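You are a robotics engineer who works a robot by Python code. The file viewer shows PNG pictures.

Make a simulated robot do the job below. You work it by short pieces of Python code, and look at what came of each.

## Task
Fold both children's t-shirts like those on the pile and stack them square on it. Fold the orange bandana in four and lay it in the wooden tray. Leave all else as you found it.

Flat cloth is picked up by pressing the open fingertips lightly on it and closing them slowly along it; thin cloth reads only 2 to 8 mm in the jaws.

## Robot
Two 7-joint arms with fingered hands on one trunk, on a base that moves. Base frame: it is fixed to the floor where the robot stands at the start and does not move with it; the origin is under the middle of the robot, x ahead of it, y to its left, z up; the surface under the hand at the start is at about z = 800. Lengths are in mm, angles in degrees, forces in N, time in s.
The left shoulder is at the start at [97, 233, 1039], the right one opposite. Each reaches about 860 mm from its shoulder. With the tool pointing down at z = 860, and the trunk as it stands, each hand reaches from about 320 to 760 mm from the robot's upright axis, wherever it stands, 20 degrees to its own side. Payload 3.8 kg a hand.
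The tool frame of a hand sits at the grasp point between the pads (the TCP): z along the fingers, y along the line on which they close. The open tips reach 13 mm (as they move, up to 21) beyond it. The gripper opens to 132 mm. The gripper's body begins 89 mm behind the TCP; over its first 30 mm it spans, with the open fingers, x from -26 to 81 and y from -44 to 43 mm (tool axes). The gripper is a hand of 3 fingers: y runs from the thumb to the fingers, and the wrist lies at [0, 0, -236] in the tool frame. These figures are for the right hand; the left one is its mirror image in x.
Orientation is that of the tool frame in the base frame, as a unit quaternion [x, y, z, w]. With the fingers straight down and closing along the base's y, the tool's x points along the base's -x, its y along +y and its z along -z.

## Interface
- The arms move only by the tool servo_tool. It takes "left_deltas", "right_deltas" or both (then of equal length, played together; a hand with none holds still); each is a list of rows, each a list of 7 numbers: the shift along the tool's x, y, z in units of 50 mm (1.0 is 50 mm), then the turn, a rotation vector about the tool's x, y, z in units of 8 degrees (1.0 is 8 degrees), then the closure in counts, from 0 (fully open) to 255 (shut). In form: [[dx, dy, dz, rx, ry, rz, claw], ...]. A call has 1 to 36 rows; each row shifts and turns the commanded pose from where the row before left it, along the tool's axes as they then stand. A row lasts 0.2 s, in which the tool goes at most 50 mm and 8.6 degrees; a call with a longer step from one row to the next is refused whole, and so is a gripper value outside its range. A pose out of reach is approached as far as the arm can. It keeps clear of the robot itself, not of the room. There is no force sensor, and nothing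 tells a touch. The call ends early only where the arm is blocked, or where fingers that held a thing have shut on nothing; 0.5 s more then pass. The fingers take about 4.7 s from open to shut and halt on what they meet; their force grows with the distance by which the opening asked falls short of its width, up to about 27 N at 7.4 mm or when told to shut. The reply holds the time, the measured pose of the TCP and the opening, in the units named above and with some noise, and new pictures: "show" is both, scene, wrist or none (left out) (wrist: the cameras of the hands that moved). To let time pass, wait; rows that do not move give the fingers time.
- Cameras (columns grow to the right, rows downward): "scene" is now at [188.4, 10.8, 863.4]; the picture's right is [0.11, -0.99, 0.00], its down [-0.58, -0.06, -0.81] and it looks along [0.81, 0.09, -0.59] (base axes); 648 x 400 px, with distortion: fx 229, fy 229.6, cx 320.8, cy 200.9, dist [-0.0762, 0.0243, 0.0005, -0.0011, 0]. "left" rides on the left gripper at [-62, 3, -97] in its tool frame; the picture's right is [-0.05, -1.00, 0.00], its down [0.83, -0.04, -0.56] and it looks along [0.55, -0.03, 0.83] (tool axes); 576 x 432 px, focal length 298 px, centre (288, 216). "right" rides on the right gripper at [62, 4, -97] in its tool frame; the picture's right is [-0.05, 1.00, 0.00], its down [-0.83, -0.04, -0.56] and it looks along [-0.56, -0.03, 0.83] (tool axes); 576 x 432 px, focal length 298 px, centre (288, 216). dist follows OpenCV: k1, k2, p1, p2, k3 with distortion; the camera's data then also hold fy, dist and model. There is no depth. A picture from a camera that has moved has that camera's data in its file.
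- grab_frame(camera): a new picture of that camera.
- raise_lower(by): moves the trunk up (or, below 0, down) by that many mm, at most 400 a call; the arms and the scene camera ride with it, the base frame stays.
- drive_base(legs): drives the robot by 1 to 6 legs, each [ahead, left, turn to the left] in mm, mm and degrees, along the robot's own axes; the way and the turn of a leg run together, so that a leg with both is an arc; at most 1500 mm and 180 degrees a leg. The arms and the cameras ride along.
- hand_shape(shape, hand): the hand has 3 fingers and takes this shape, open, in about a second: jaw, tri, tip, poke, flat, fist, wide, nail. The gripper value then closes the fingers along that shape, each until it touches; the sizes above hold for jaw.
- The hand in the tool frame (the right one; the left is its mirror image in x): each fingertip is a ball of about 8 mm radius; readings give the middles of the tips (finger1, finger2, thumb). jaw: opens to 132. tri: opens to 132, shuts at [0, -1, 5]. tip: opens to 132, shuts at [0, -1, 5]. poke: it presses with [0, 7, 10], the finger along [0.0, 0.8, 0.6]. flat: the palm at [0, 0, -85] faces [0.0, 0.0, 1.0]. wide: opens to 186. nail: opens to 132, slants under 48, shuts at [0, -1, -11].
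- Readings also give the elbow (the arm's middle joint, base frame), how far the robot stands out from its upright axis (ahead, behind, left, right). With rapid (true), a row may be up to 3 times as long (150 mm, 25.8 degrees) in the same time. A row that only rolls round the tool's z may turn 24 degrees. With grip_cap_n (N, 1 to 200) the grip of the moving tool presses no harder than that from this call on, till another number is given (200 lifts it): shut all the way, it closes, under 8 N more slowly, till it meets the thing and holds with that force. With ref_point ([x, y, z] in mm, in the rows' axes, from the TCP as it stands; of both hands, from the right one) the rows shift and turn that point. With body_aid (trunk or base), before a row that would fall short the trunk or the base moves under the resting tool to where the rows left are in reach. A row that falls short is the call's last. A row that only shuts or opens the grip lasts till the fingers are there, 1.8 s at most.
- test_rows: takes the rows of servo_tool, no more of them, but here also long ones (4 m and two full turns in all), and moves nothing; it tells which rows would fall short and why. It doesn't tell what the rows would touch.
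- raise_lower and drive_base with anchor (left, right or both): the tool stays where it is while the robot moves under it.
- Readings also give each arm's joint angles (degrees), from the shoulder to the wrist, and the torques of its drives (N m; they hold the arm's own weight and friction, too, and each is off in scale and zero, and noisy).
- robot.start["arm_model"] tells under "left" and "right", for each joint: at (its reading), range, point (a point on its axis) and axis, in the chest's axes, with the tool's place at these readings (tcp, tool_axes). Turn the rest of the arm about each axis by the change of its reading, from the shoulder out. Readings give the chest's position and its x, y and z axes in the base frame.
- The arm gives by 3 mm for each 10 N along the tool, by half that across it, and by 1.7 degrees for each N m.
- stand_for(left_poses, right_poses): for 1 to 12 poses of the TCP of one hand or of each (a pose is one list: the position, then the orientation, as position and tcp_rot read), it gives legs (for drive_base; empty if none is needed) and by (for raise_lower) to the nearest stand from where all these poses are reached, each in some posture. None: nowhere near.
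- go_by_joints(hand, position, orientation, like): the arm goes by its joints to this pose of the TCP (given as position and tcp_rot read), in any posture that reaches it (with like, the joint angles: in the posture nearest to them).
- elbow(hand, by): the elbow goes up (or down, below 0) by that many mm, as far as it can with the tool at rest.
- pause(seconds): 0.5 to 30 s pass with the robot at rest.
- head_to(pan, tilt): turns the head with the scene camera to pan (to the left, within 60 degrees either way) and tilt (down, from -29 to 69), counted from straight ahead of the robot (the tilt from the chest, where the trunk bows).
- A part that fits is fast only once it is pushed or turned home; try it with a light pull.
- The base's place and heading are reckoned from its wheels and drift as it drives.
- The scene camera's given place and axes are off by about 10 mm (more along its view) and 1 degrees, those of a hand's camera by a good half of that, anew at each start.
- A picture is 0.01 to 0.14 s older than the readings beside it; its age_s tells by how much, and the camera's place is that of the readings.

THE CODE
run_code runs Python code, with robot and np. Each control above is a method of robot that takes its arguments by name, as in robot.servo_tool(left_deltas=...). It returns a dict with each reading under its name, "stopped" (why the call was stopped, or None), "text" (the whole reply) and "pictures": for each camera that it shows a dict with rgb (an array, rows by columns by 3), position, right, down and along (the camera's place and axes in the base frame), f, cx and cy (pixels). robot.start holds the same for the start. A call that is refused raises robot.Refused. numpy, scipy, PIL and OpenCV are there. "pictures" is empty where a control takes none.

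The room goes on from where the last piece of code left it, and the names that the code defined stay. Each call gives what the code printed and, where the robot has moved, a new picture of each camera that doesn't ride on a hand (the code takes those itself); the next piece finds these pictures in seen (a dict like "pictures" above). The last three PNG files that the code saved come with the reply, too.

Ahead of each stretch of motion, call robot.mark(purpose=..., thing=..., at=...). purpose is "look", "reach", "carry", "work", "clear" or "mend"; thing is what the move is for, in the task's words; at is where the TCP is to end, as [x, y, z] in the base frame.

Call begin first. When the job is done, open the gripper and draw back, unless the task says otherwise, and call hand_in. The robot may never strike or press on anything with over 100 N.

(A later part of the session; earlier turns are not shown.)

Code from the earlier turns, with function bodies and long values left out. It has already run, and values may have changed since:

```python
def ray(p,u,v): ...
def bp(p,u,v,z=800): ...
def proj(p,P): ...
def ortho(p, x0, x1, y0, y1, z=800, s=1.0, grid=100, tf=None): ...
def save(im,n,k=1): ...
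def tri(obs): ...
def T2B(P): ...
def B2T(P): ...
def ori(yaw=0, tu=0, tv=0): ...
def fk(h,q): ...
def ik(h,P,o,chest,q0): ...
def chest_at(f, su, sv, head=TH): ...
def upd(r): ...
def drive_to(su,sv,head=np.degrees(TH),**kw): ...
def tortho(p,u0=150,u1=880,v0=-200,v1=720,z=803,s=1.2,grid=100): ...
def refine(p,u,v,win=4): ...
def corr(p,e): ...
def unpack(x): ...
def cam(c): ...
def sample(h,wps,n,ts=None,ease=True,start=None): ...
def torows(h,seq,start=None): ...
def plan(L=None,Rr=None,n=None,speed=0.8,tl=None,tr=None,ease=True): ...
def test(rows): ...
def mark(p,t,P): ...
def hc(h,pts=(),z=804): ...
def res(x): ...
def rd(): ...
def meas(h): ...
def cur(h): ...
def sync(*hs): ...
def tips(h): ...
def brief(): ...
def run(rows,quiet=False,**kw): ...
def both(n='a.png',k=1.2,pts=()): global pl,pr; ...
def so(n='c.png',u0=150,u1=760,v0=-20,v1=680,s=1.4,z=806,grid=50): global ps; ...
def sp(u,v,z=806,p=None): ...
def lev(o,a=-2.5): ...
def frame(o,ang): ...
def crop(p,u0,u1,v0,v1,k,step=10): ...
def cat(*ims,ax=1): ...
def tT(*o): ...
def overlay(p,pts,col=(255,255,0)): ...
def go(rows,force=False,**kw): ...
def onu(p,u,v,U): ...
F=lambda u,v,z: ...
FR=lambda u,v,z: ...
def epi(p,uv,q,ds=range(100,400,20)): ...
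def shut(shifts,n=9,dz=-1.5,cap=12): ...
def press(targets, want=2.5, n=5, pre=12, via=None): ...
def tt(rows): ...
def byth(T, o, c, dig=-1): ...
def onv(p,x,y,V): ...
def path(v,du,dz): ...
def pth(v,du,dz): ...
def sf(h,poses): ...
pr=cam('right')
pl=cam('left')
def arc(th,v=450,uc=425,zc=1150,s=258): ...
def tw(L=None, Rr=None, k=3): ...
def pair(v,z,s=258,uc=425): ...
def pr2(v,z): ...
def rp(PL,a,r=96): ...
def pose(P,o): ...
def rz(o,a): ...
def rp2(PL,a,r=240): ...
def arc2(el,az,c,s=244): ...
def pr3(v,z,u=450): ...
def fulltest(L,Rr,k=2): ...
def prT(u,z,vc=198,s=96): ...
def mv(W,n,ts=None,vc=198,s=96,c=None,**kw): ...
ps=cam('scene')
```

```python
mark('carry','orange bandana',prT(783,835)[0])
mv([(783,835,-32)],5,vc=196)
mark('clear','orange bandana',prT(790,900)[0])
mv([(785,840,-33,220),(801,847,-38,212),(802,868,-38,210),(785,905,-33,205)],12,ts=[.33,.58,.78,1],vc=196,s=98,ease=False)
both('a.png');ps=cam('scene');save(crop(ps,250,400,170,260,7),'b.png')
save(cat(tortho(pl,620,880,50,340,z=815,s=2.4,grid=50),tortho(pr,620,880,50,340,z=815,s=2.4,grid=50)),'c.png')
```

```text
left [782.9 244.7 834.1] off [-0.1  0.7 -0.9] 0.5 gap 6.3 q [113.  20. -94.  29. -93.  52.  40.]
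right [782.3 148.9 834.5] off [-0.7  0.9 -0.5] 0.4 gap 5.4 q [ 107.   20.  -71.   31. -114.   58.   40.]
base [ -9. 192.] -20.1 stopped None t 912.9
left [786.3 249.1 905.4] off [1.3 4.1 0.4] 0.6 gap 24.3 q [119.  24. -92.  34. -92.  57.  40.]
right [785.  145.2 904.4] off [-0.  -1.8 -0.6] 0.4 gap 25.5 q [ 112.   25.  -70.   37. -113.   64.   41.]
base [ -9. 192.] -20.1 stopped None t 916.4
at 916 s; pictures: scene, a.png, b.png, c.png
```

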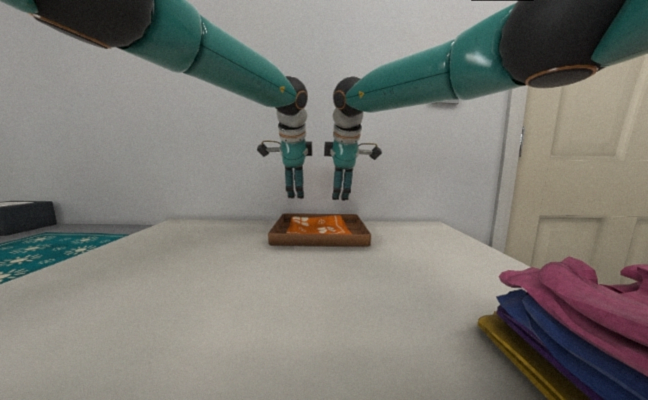

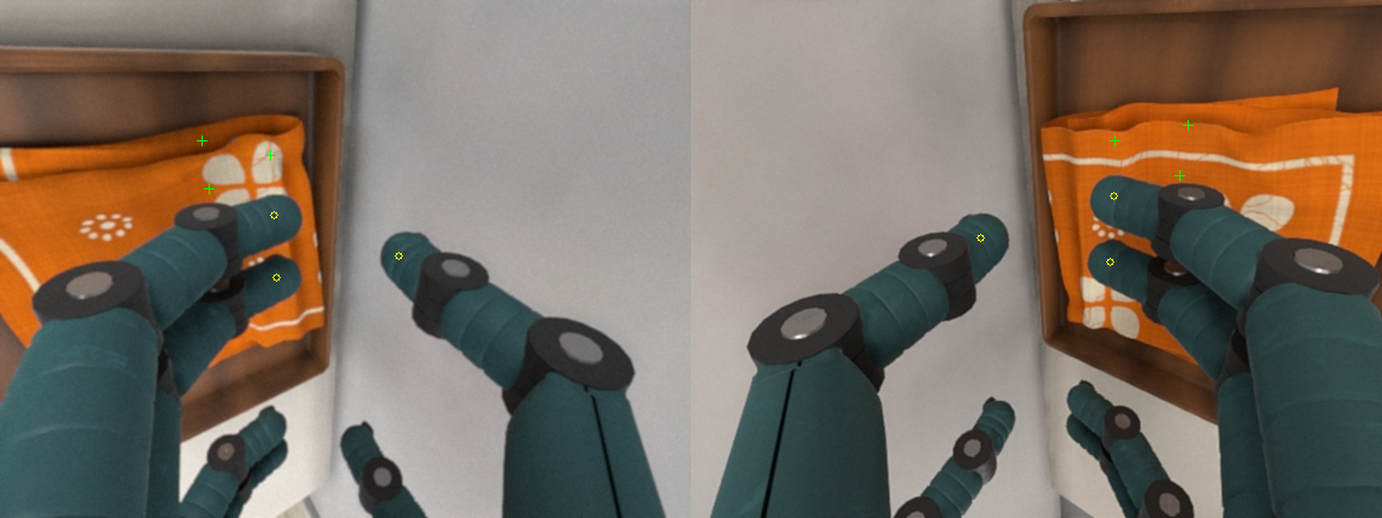

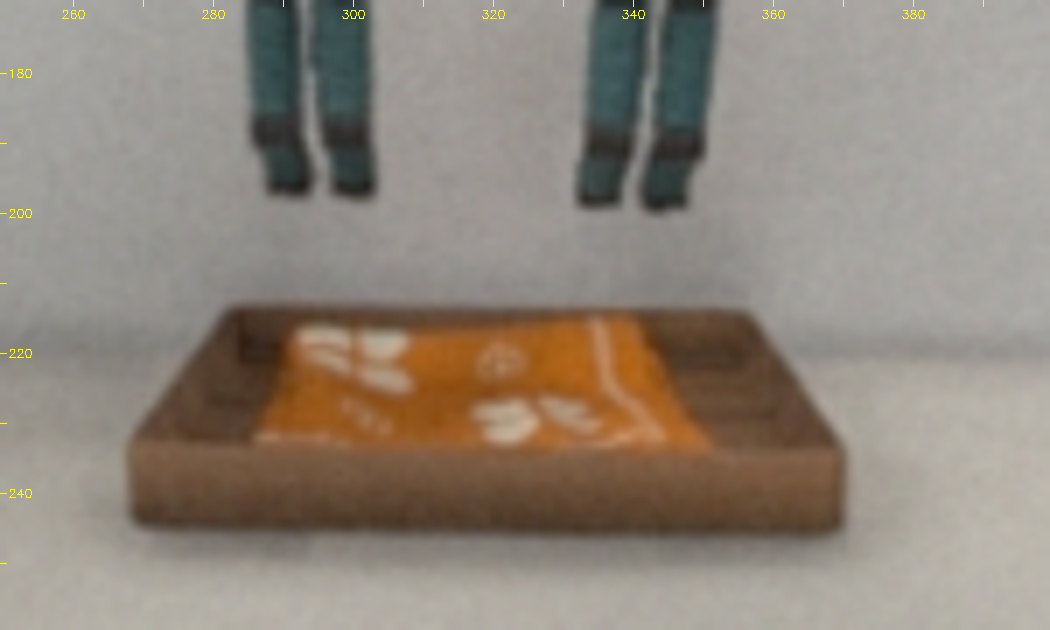

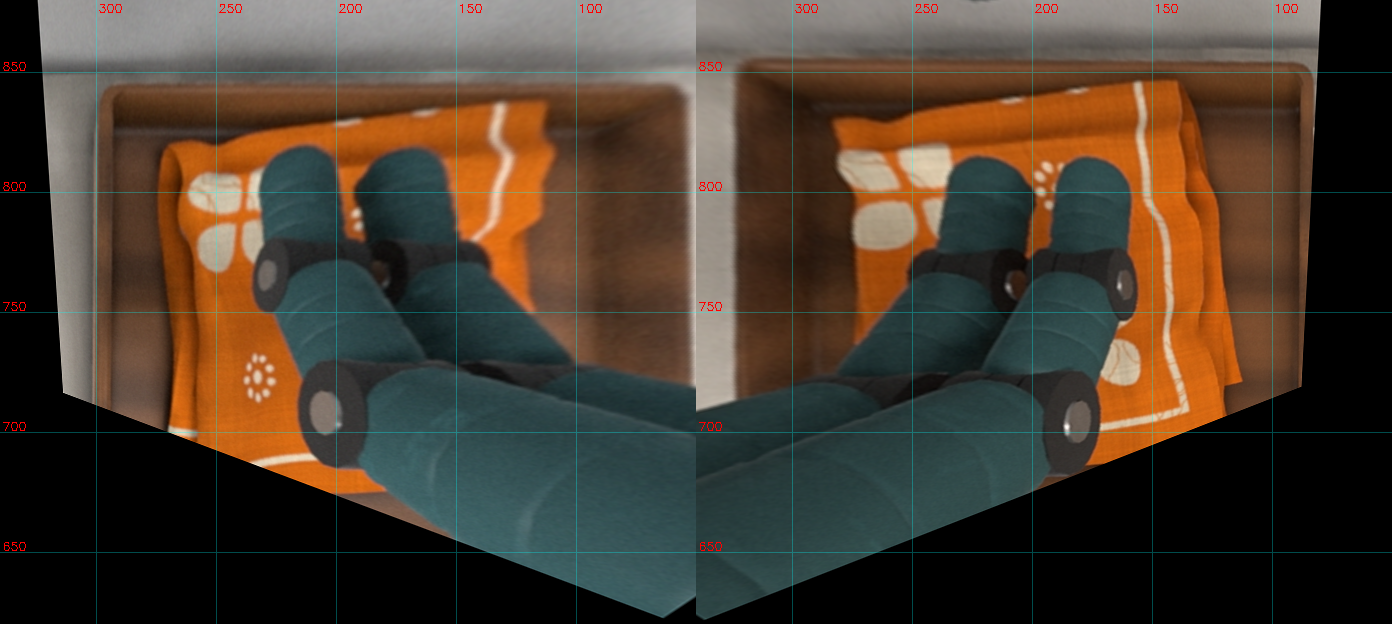

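```python
sync()
mark('clear','orange bandana',(700,290,950))
go(plan(L=[((700,285,950),ori(90,0,-28),205)],Rr=[((700,110,950),ori(90,0,-28),205)],n=6))
both('a.png');ps=cam('scene')
save(cat(tortho(pl,620,880,50,340,z=815,s=2.4,grid=50),tortho(pr,620,880,50,340,z=815,s=2.4,grid=50)),'c.png')
```

```text
left [699.7 284.9 949.1] off [-0.3 -0.1 -0.9] 0.4 gap 24.3 q [128.  45. -97.  72. -92.  64.  58.]
right [699.9 109.9 950.2] off [-0.1 -0.1  0.2] 0.1 gap 25.5 q [ 113.   43.  -69.   72. -111.   80.   55.]
base [ -9. 192.] -20.1 stopped None t 918.1
at 918 s; pictures: scene, a.png, c.png
```

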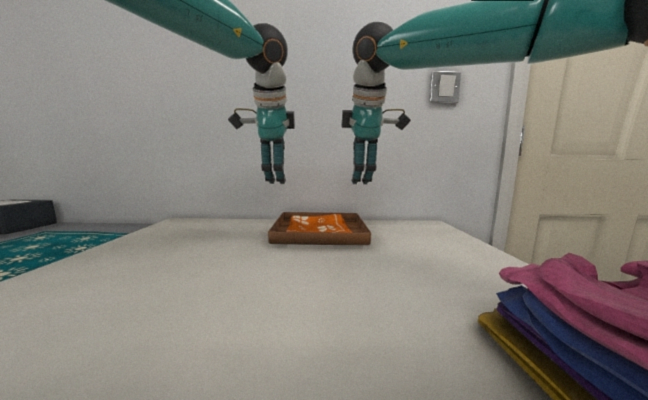

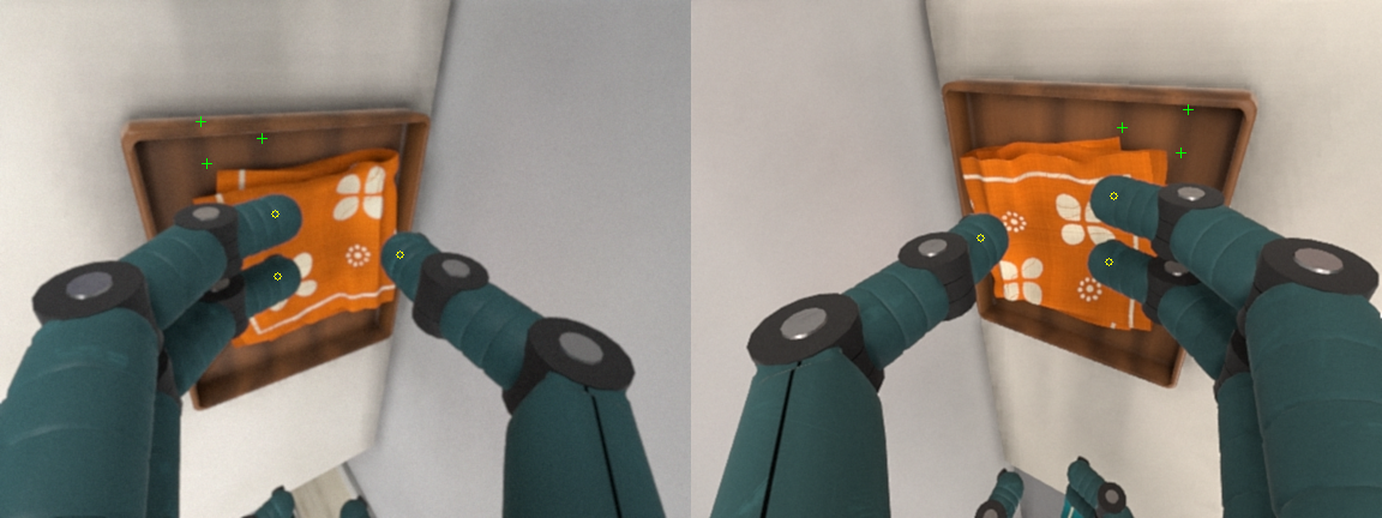

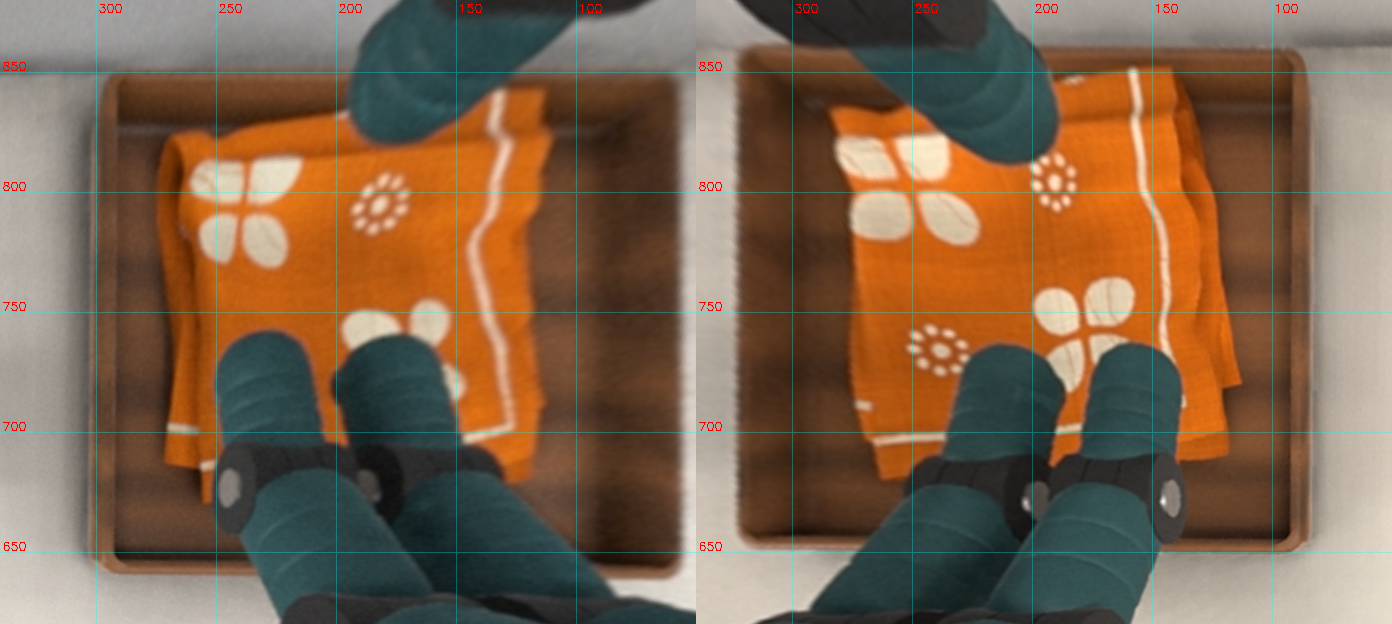

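```python
save(cat(crop(pr,210,420,90,300,4),crop(pl,150,350,100,310,4)),'a.png')
print('far right',tT((pr,226,131),(pl,329,254)))
print('top white corner',tT((pl,213,278),(pr,357,152)))
```

```text
far right (array([827.1, 131.5, 839. ]), [array([ 1. , -0.1]), array([0.8, 0.2])])
top white corner (array([705.2, 137. , 827. ]), [array([ 8.7, -0.8]), array([11.3,  1.1])])
at 918 s; pictures: a.png
```

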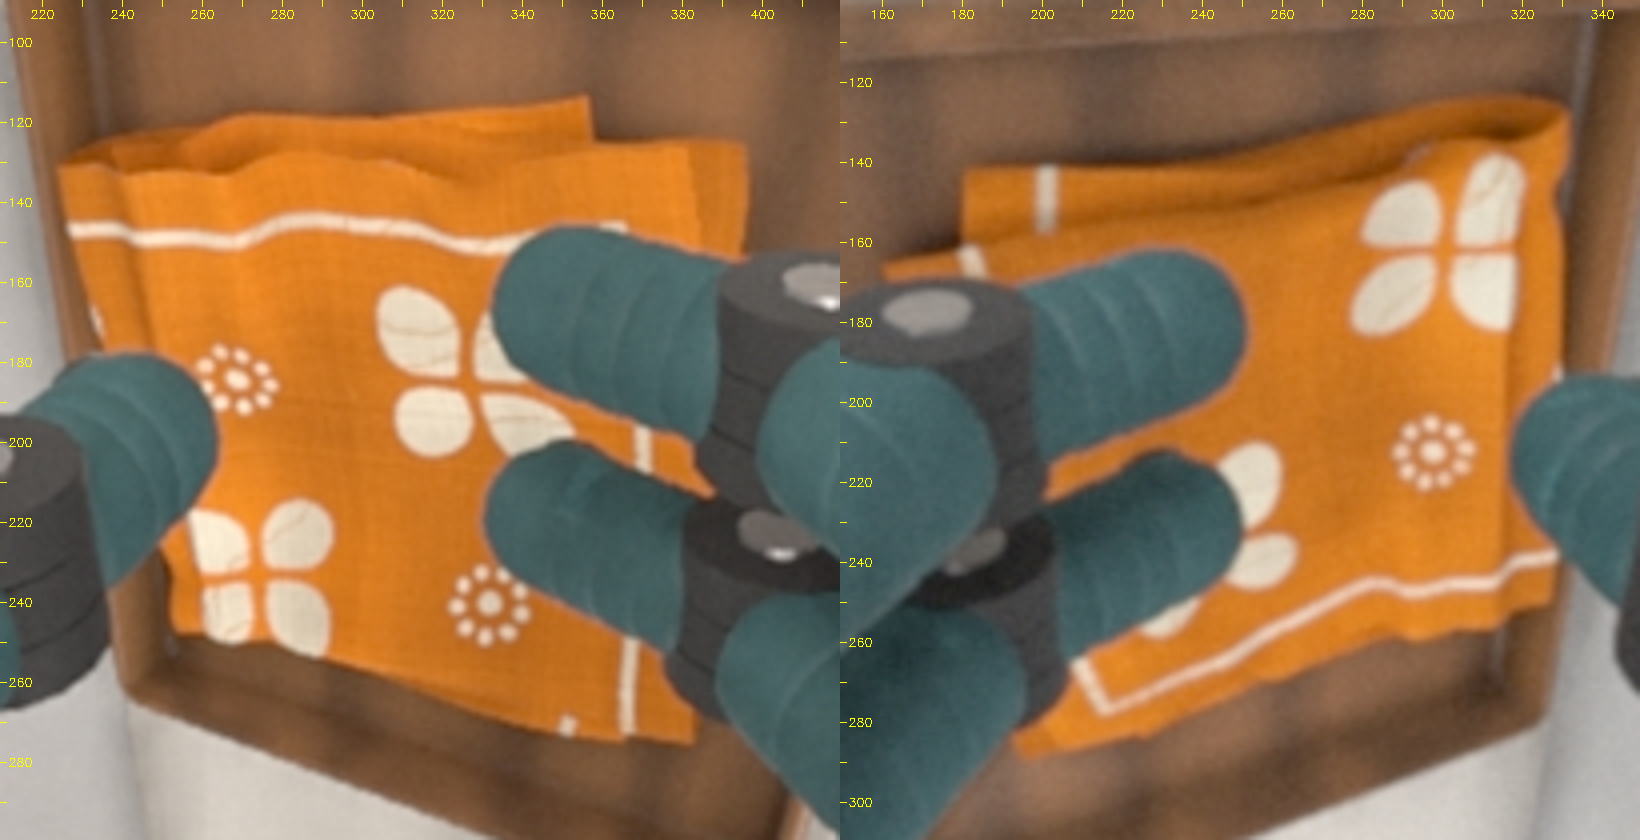

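```python
mark('clear','orange bandana',(500,380,1020))
go(plan(L=[((500,370,1010),ori(90,-15,-20),60)],Rr=[((520,110,1030),ori(90,10,-20),60)],n=12))
r=upd(robot.raise_lower(by=75));sync()
upd(robot.head_to(pan=-32,tilt=32))
both('a.png');ps=cam('scene');save(ps['rgb'],'b.png',2);brief()
```

```text
left [ 499.6  369.1 1008.5] off [-0.4 -0.9 -1.5] 0.6 gap 98.1 q [131.  85. -89. 120. -79.  65.  63.]
right [ 520.7  110.9 1031.4] off [0.7 0.9 1.4] 0.3 gap 99.9 q [113.  60. -56. 109. -92.  92.  75.]
base [ -9. 193.] -20.1 stopped None t 920.9
left [ 499.5  369.1 1083.3] off [-1.5 -0.   1. ] 0.2 gap 98.1 q [ 91.  72. -58. 110. -87.  77.  60.]
right [ 521.   110.7 1105.7] off [-1.3  0.   1. ] 0.1 gap 100.5 q [ 96.  52. -54. 100. -96.  92.  68.]
base [ -9. 192.] -20.1 stopped None t 923.7
at 924 s; pictures: scene, a.png, b.png
```

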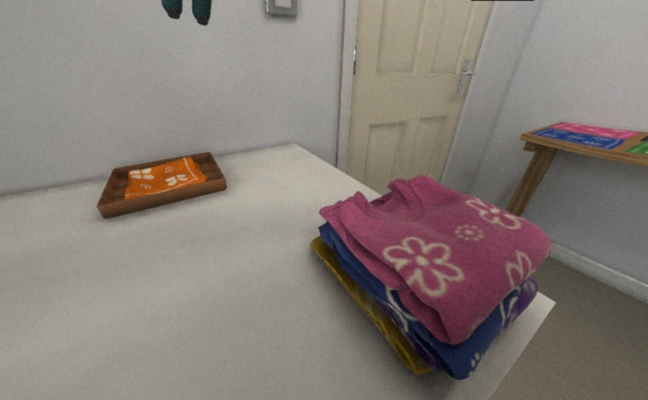

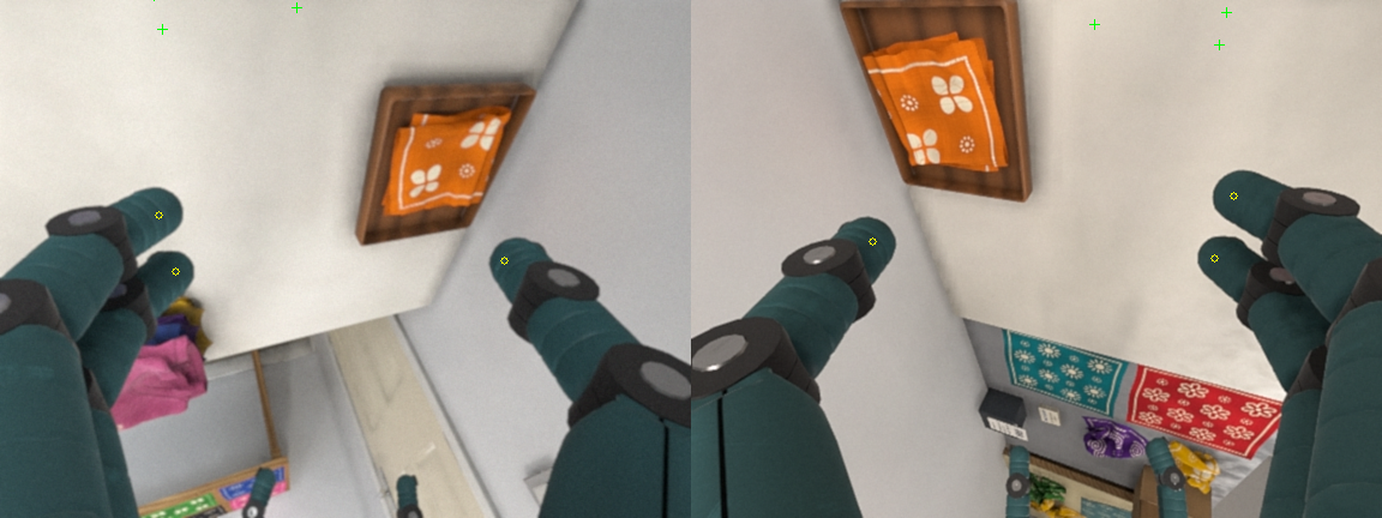

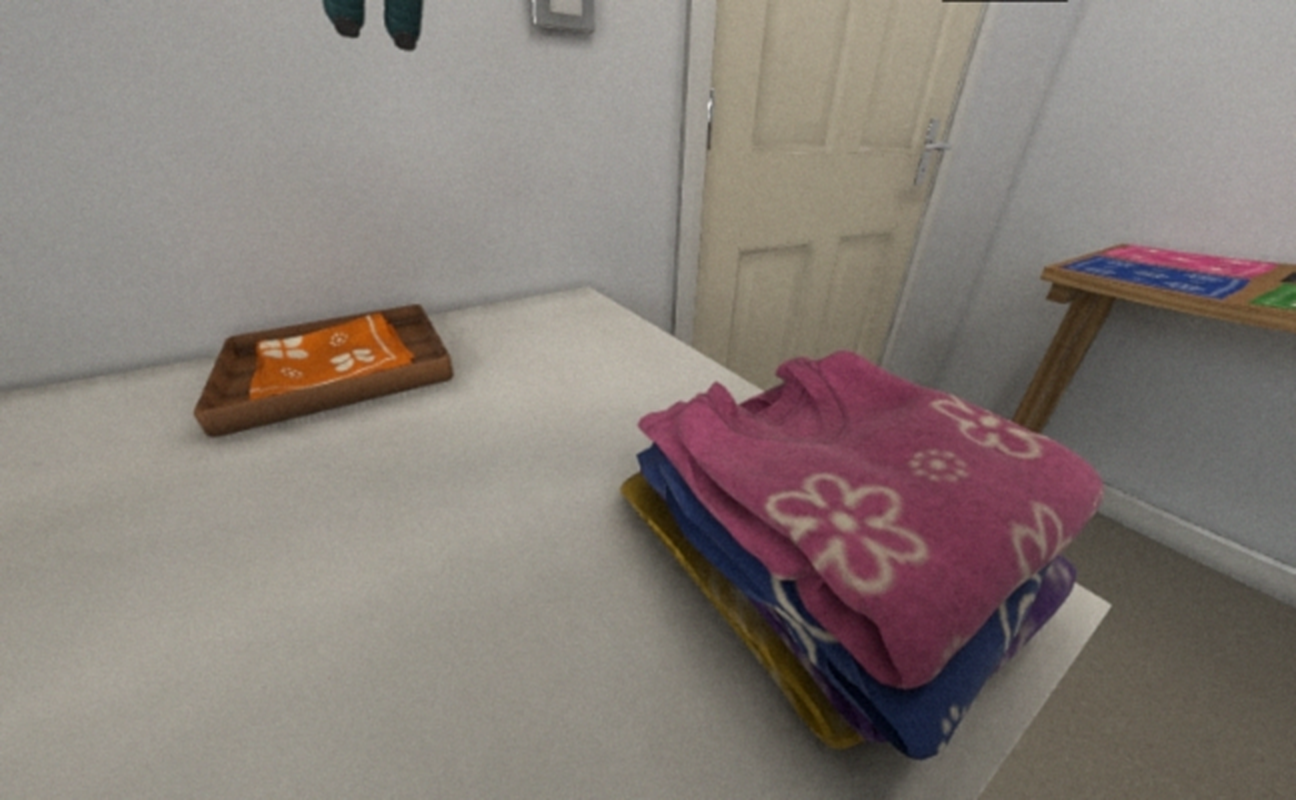

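Request:
hand_in()

```text
Handed in.
```

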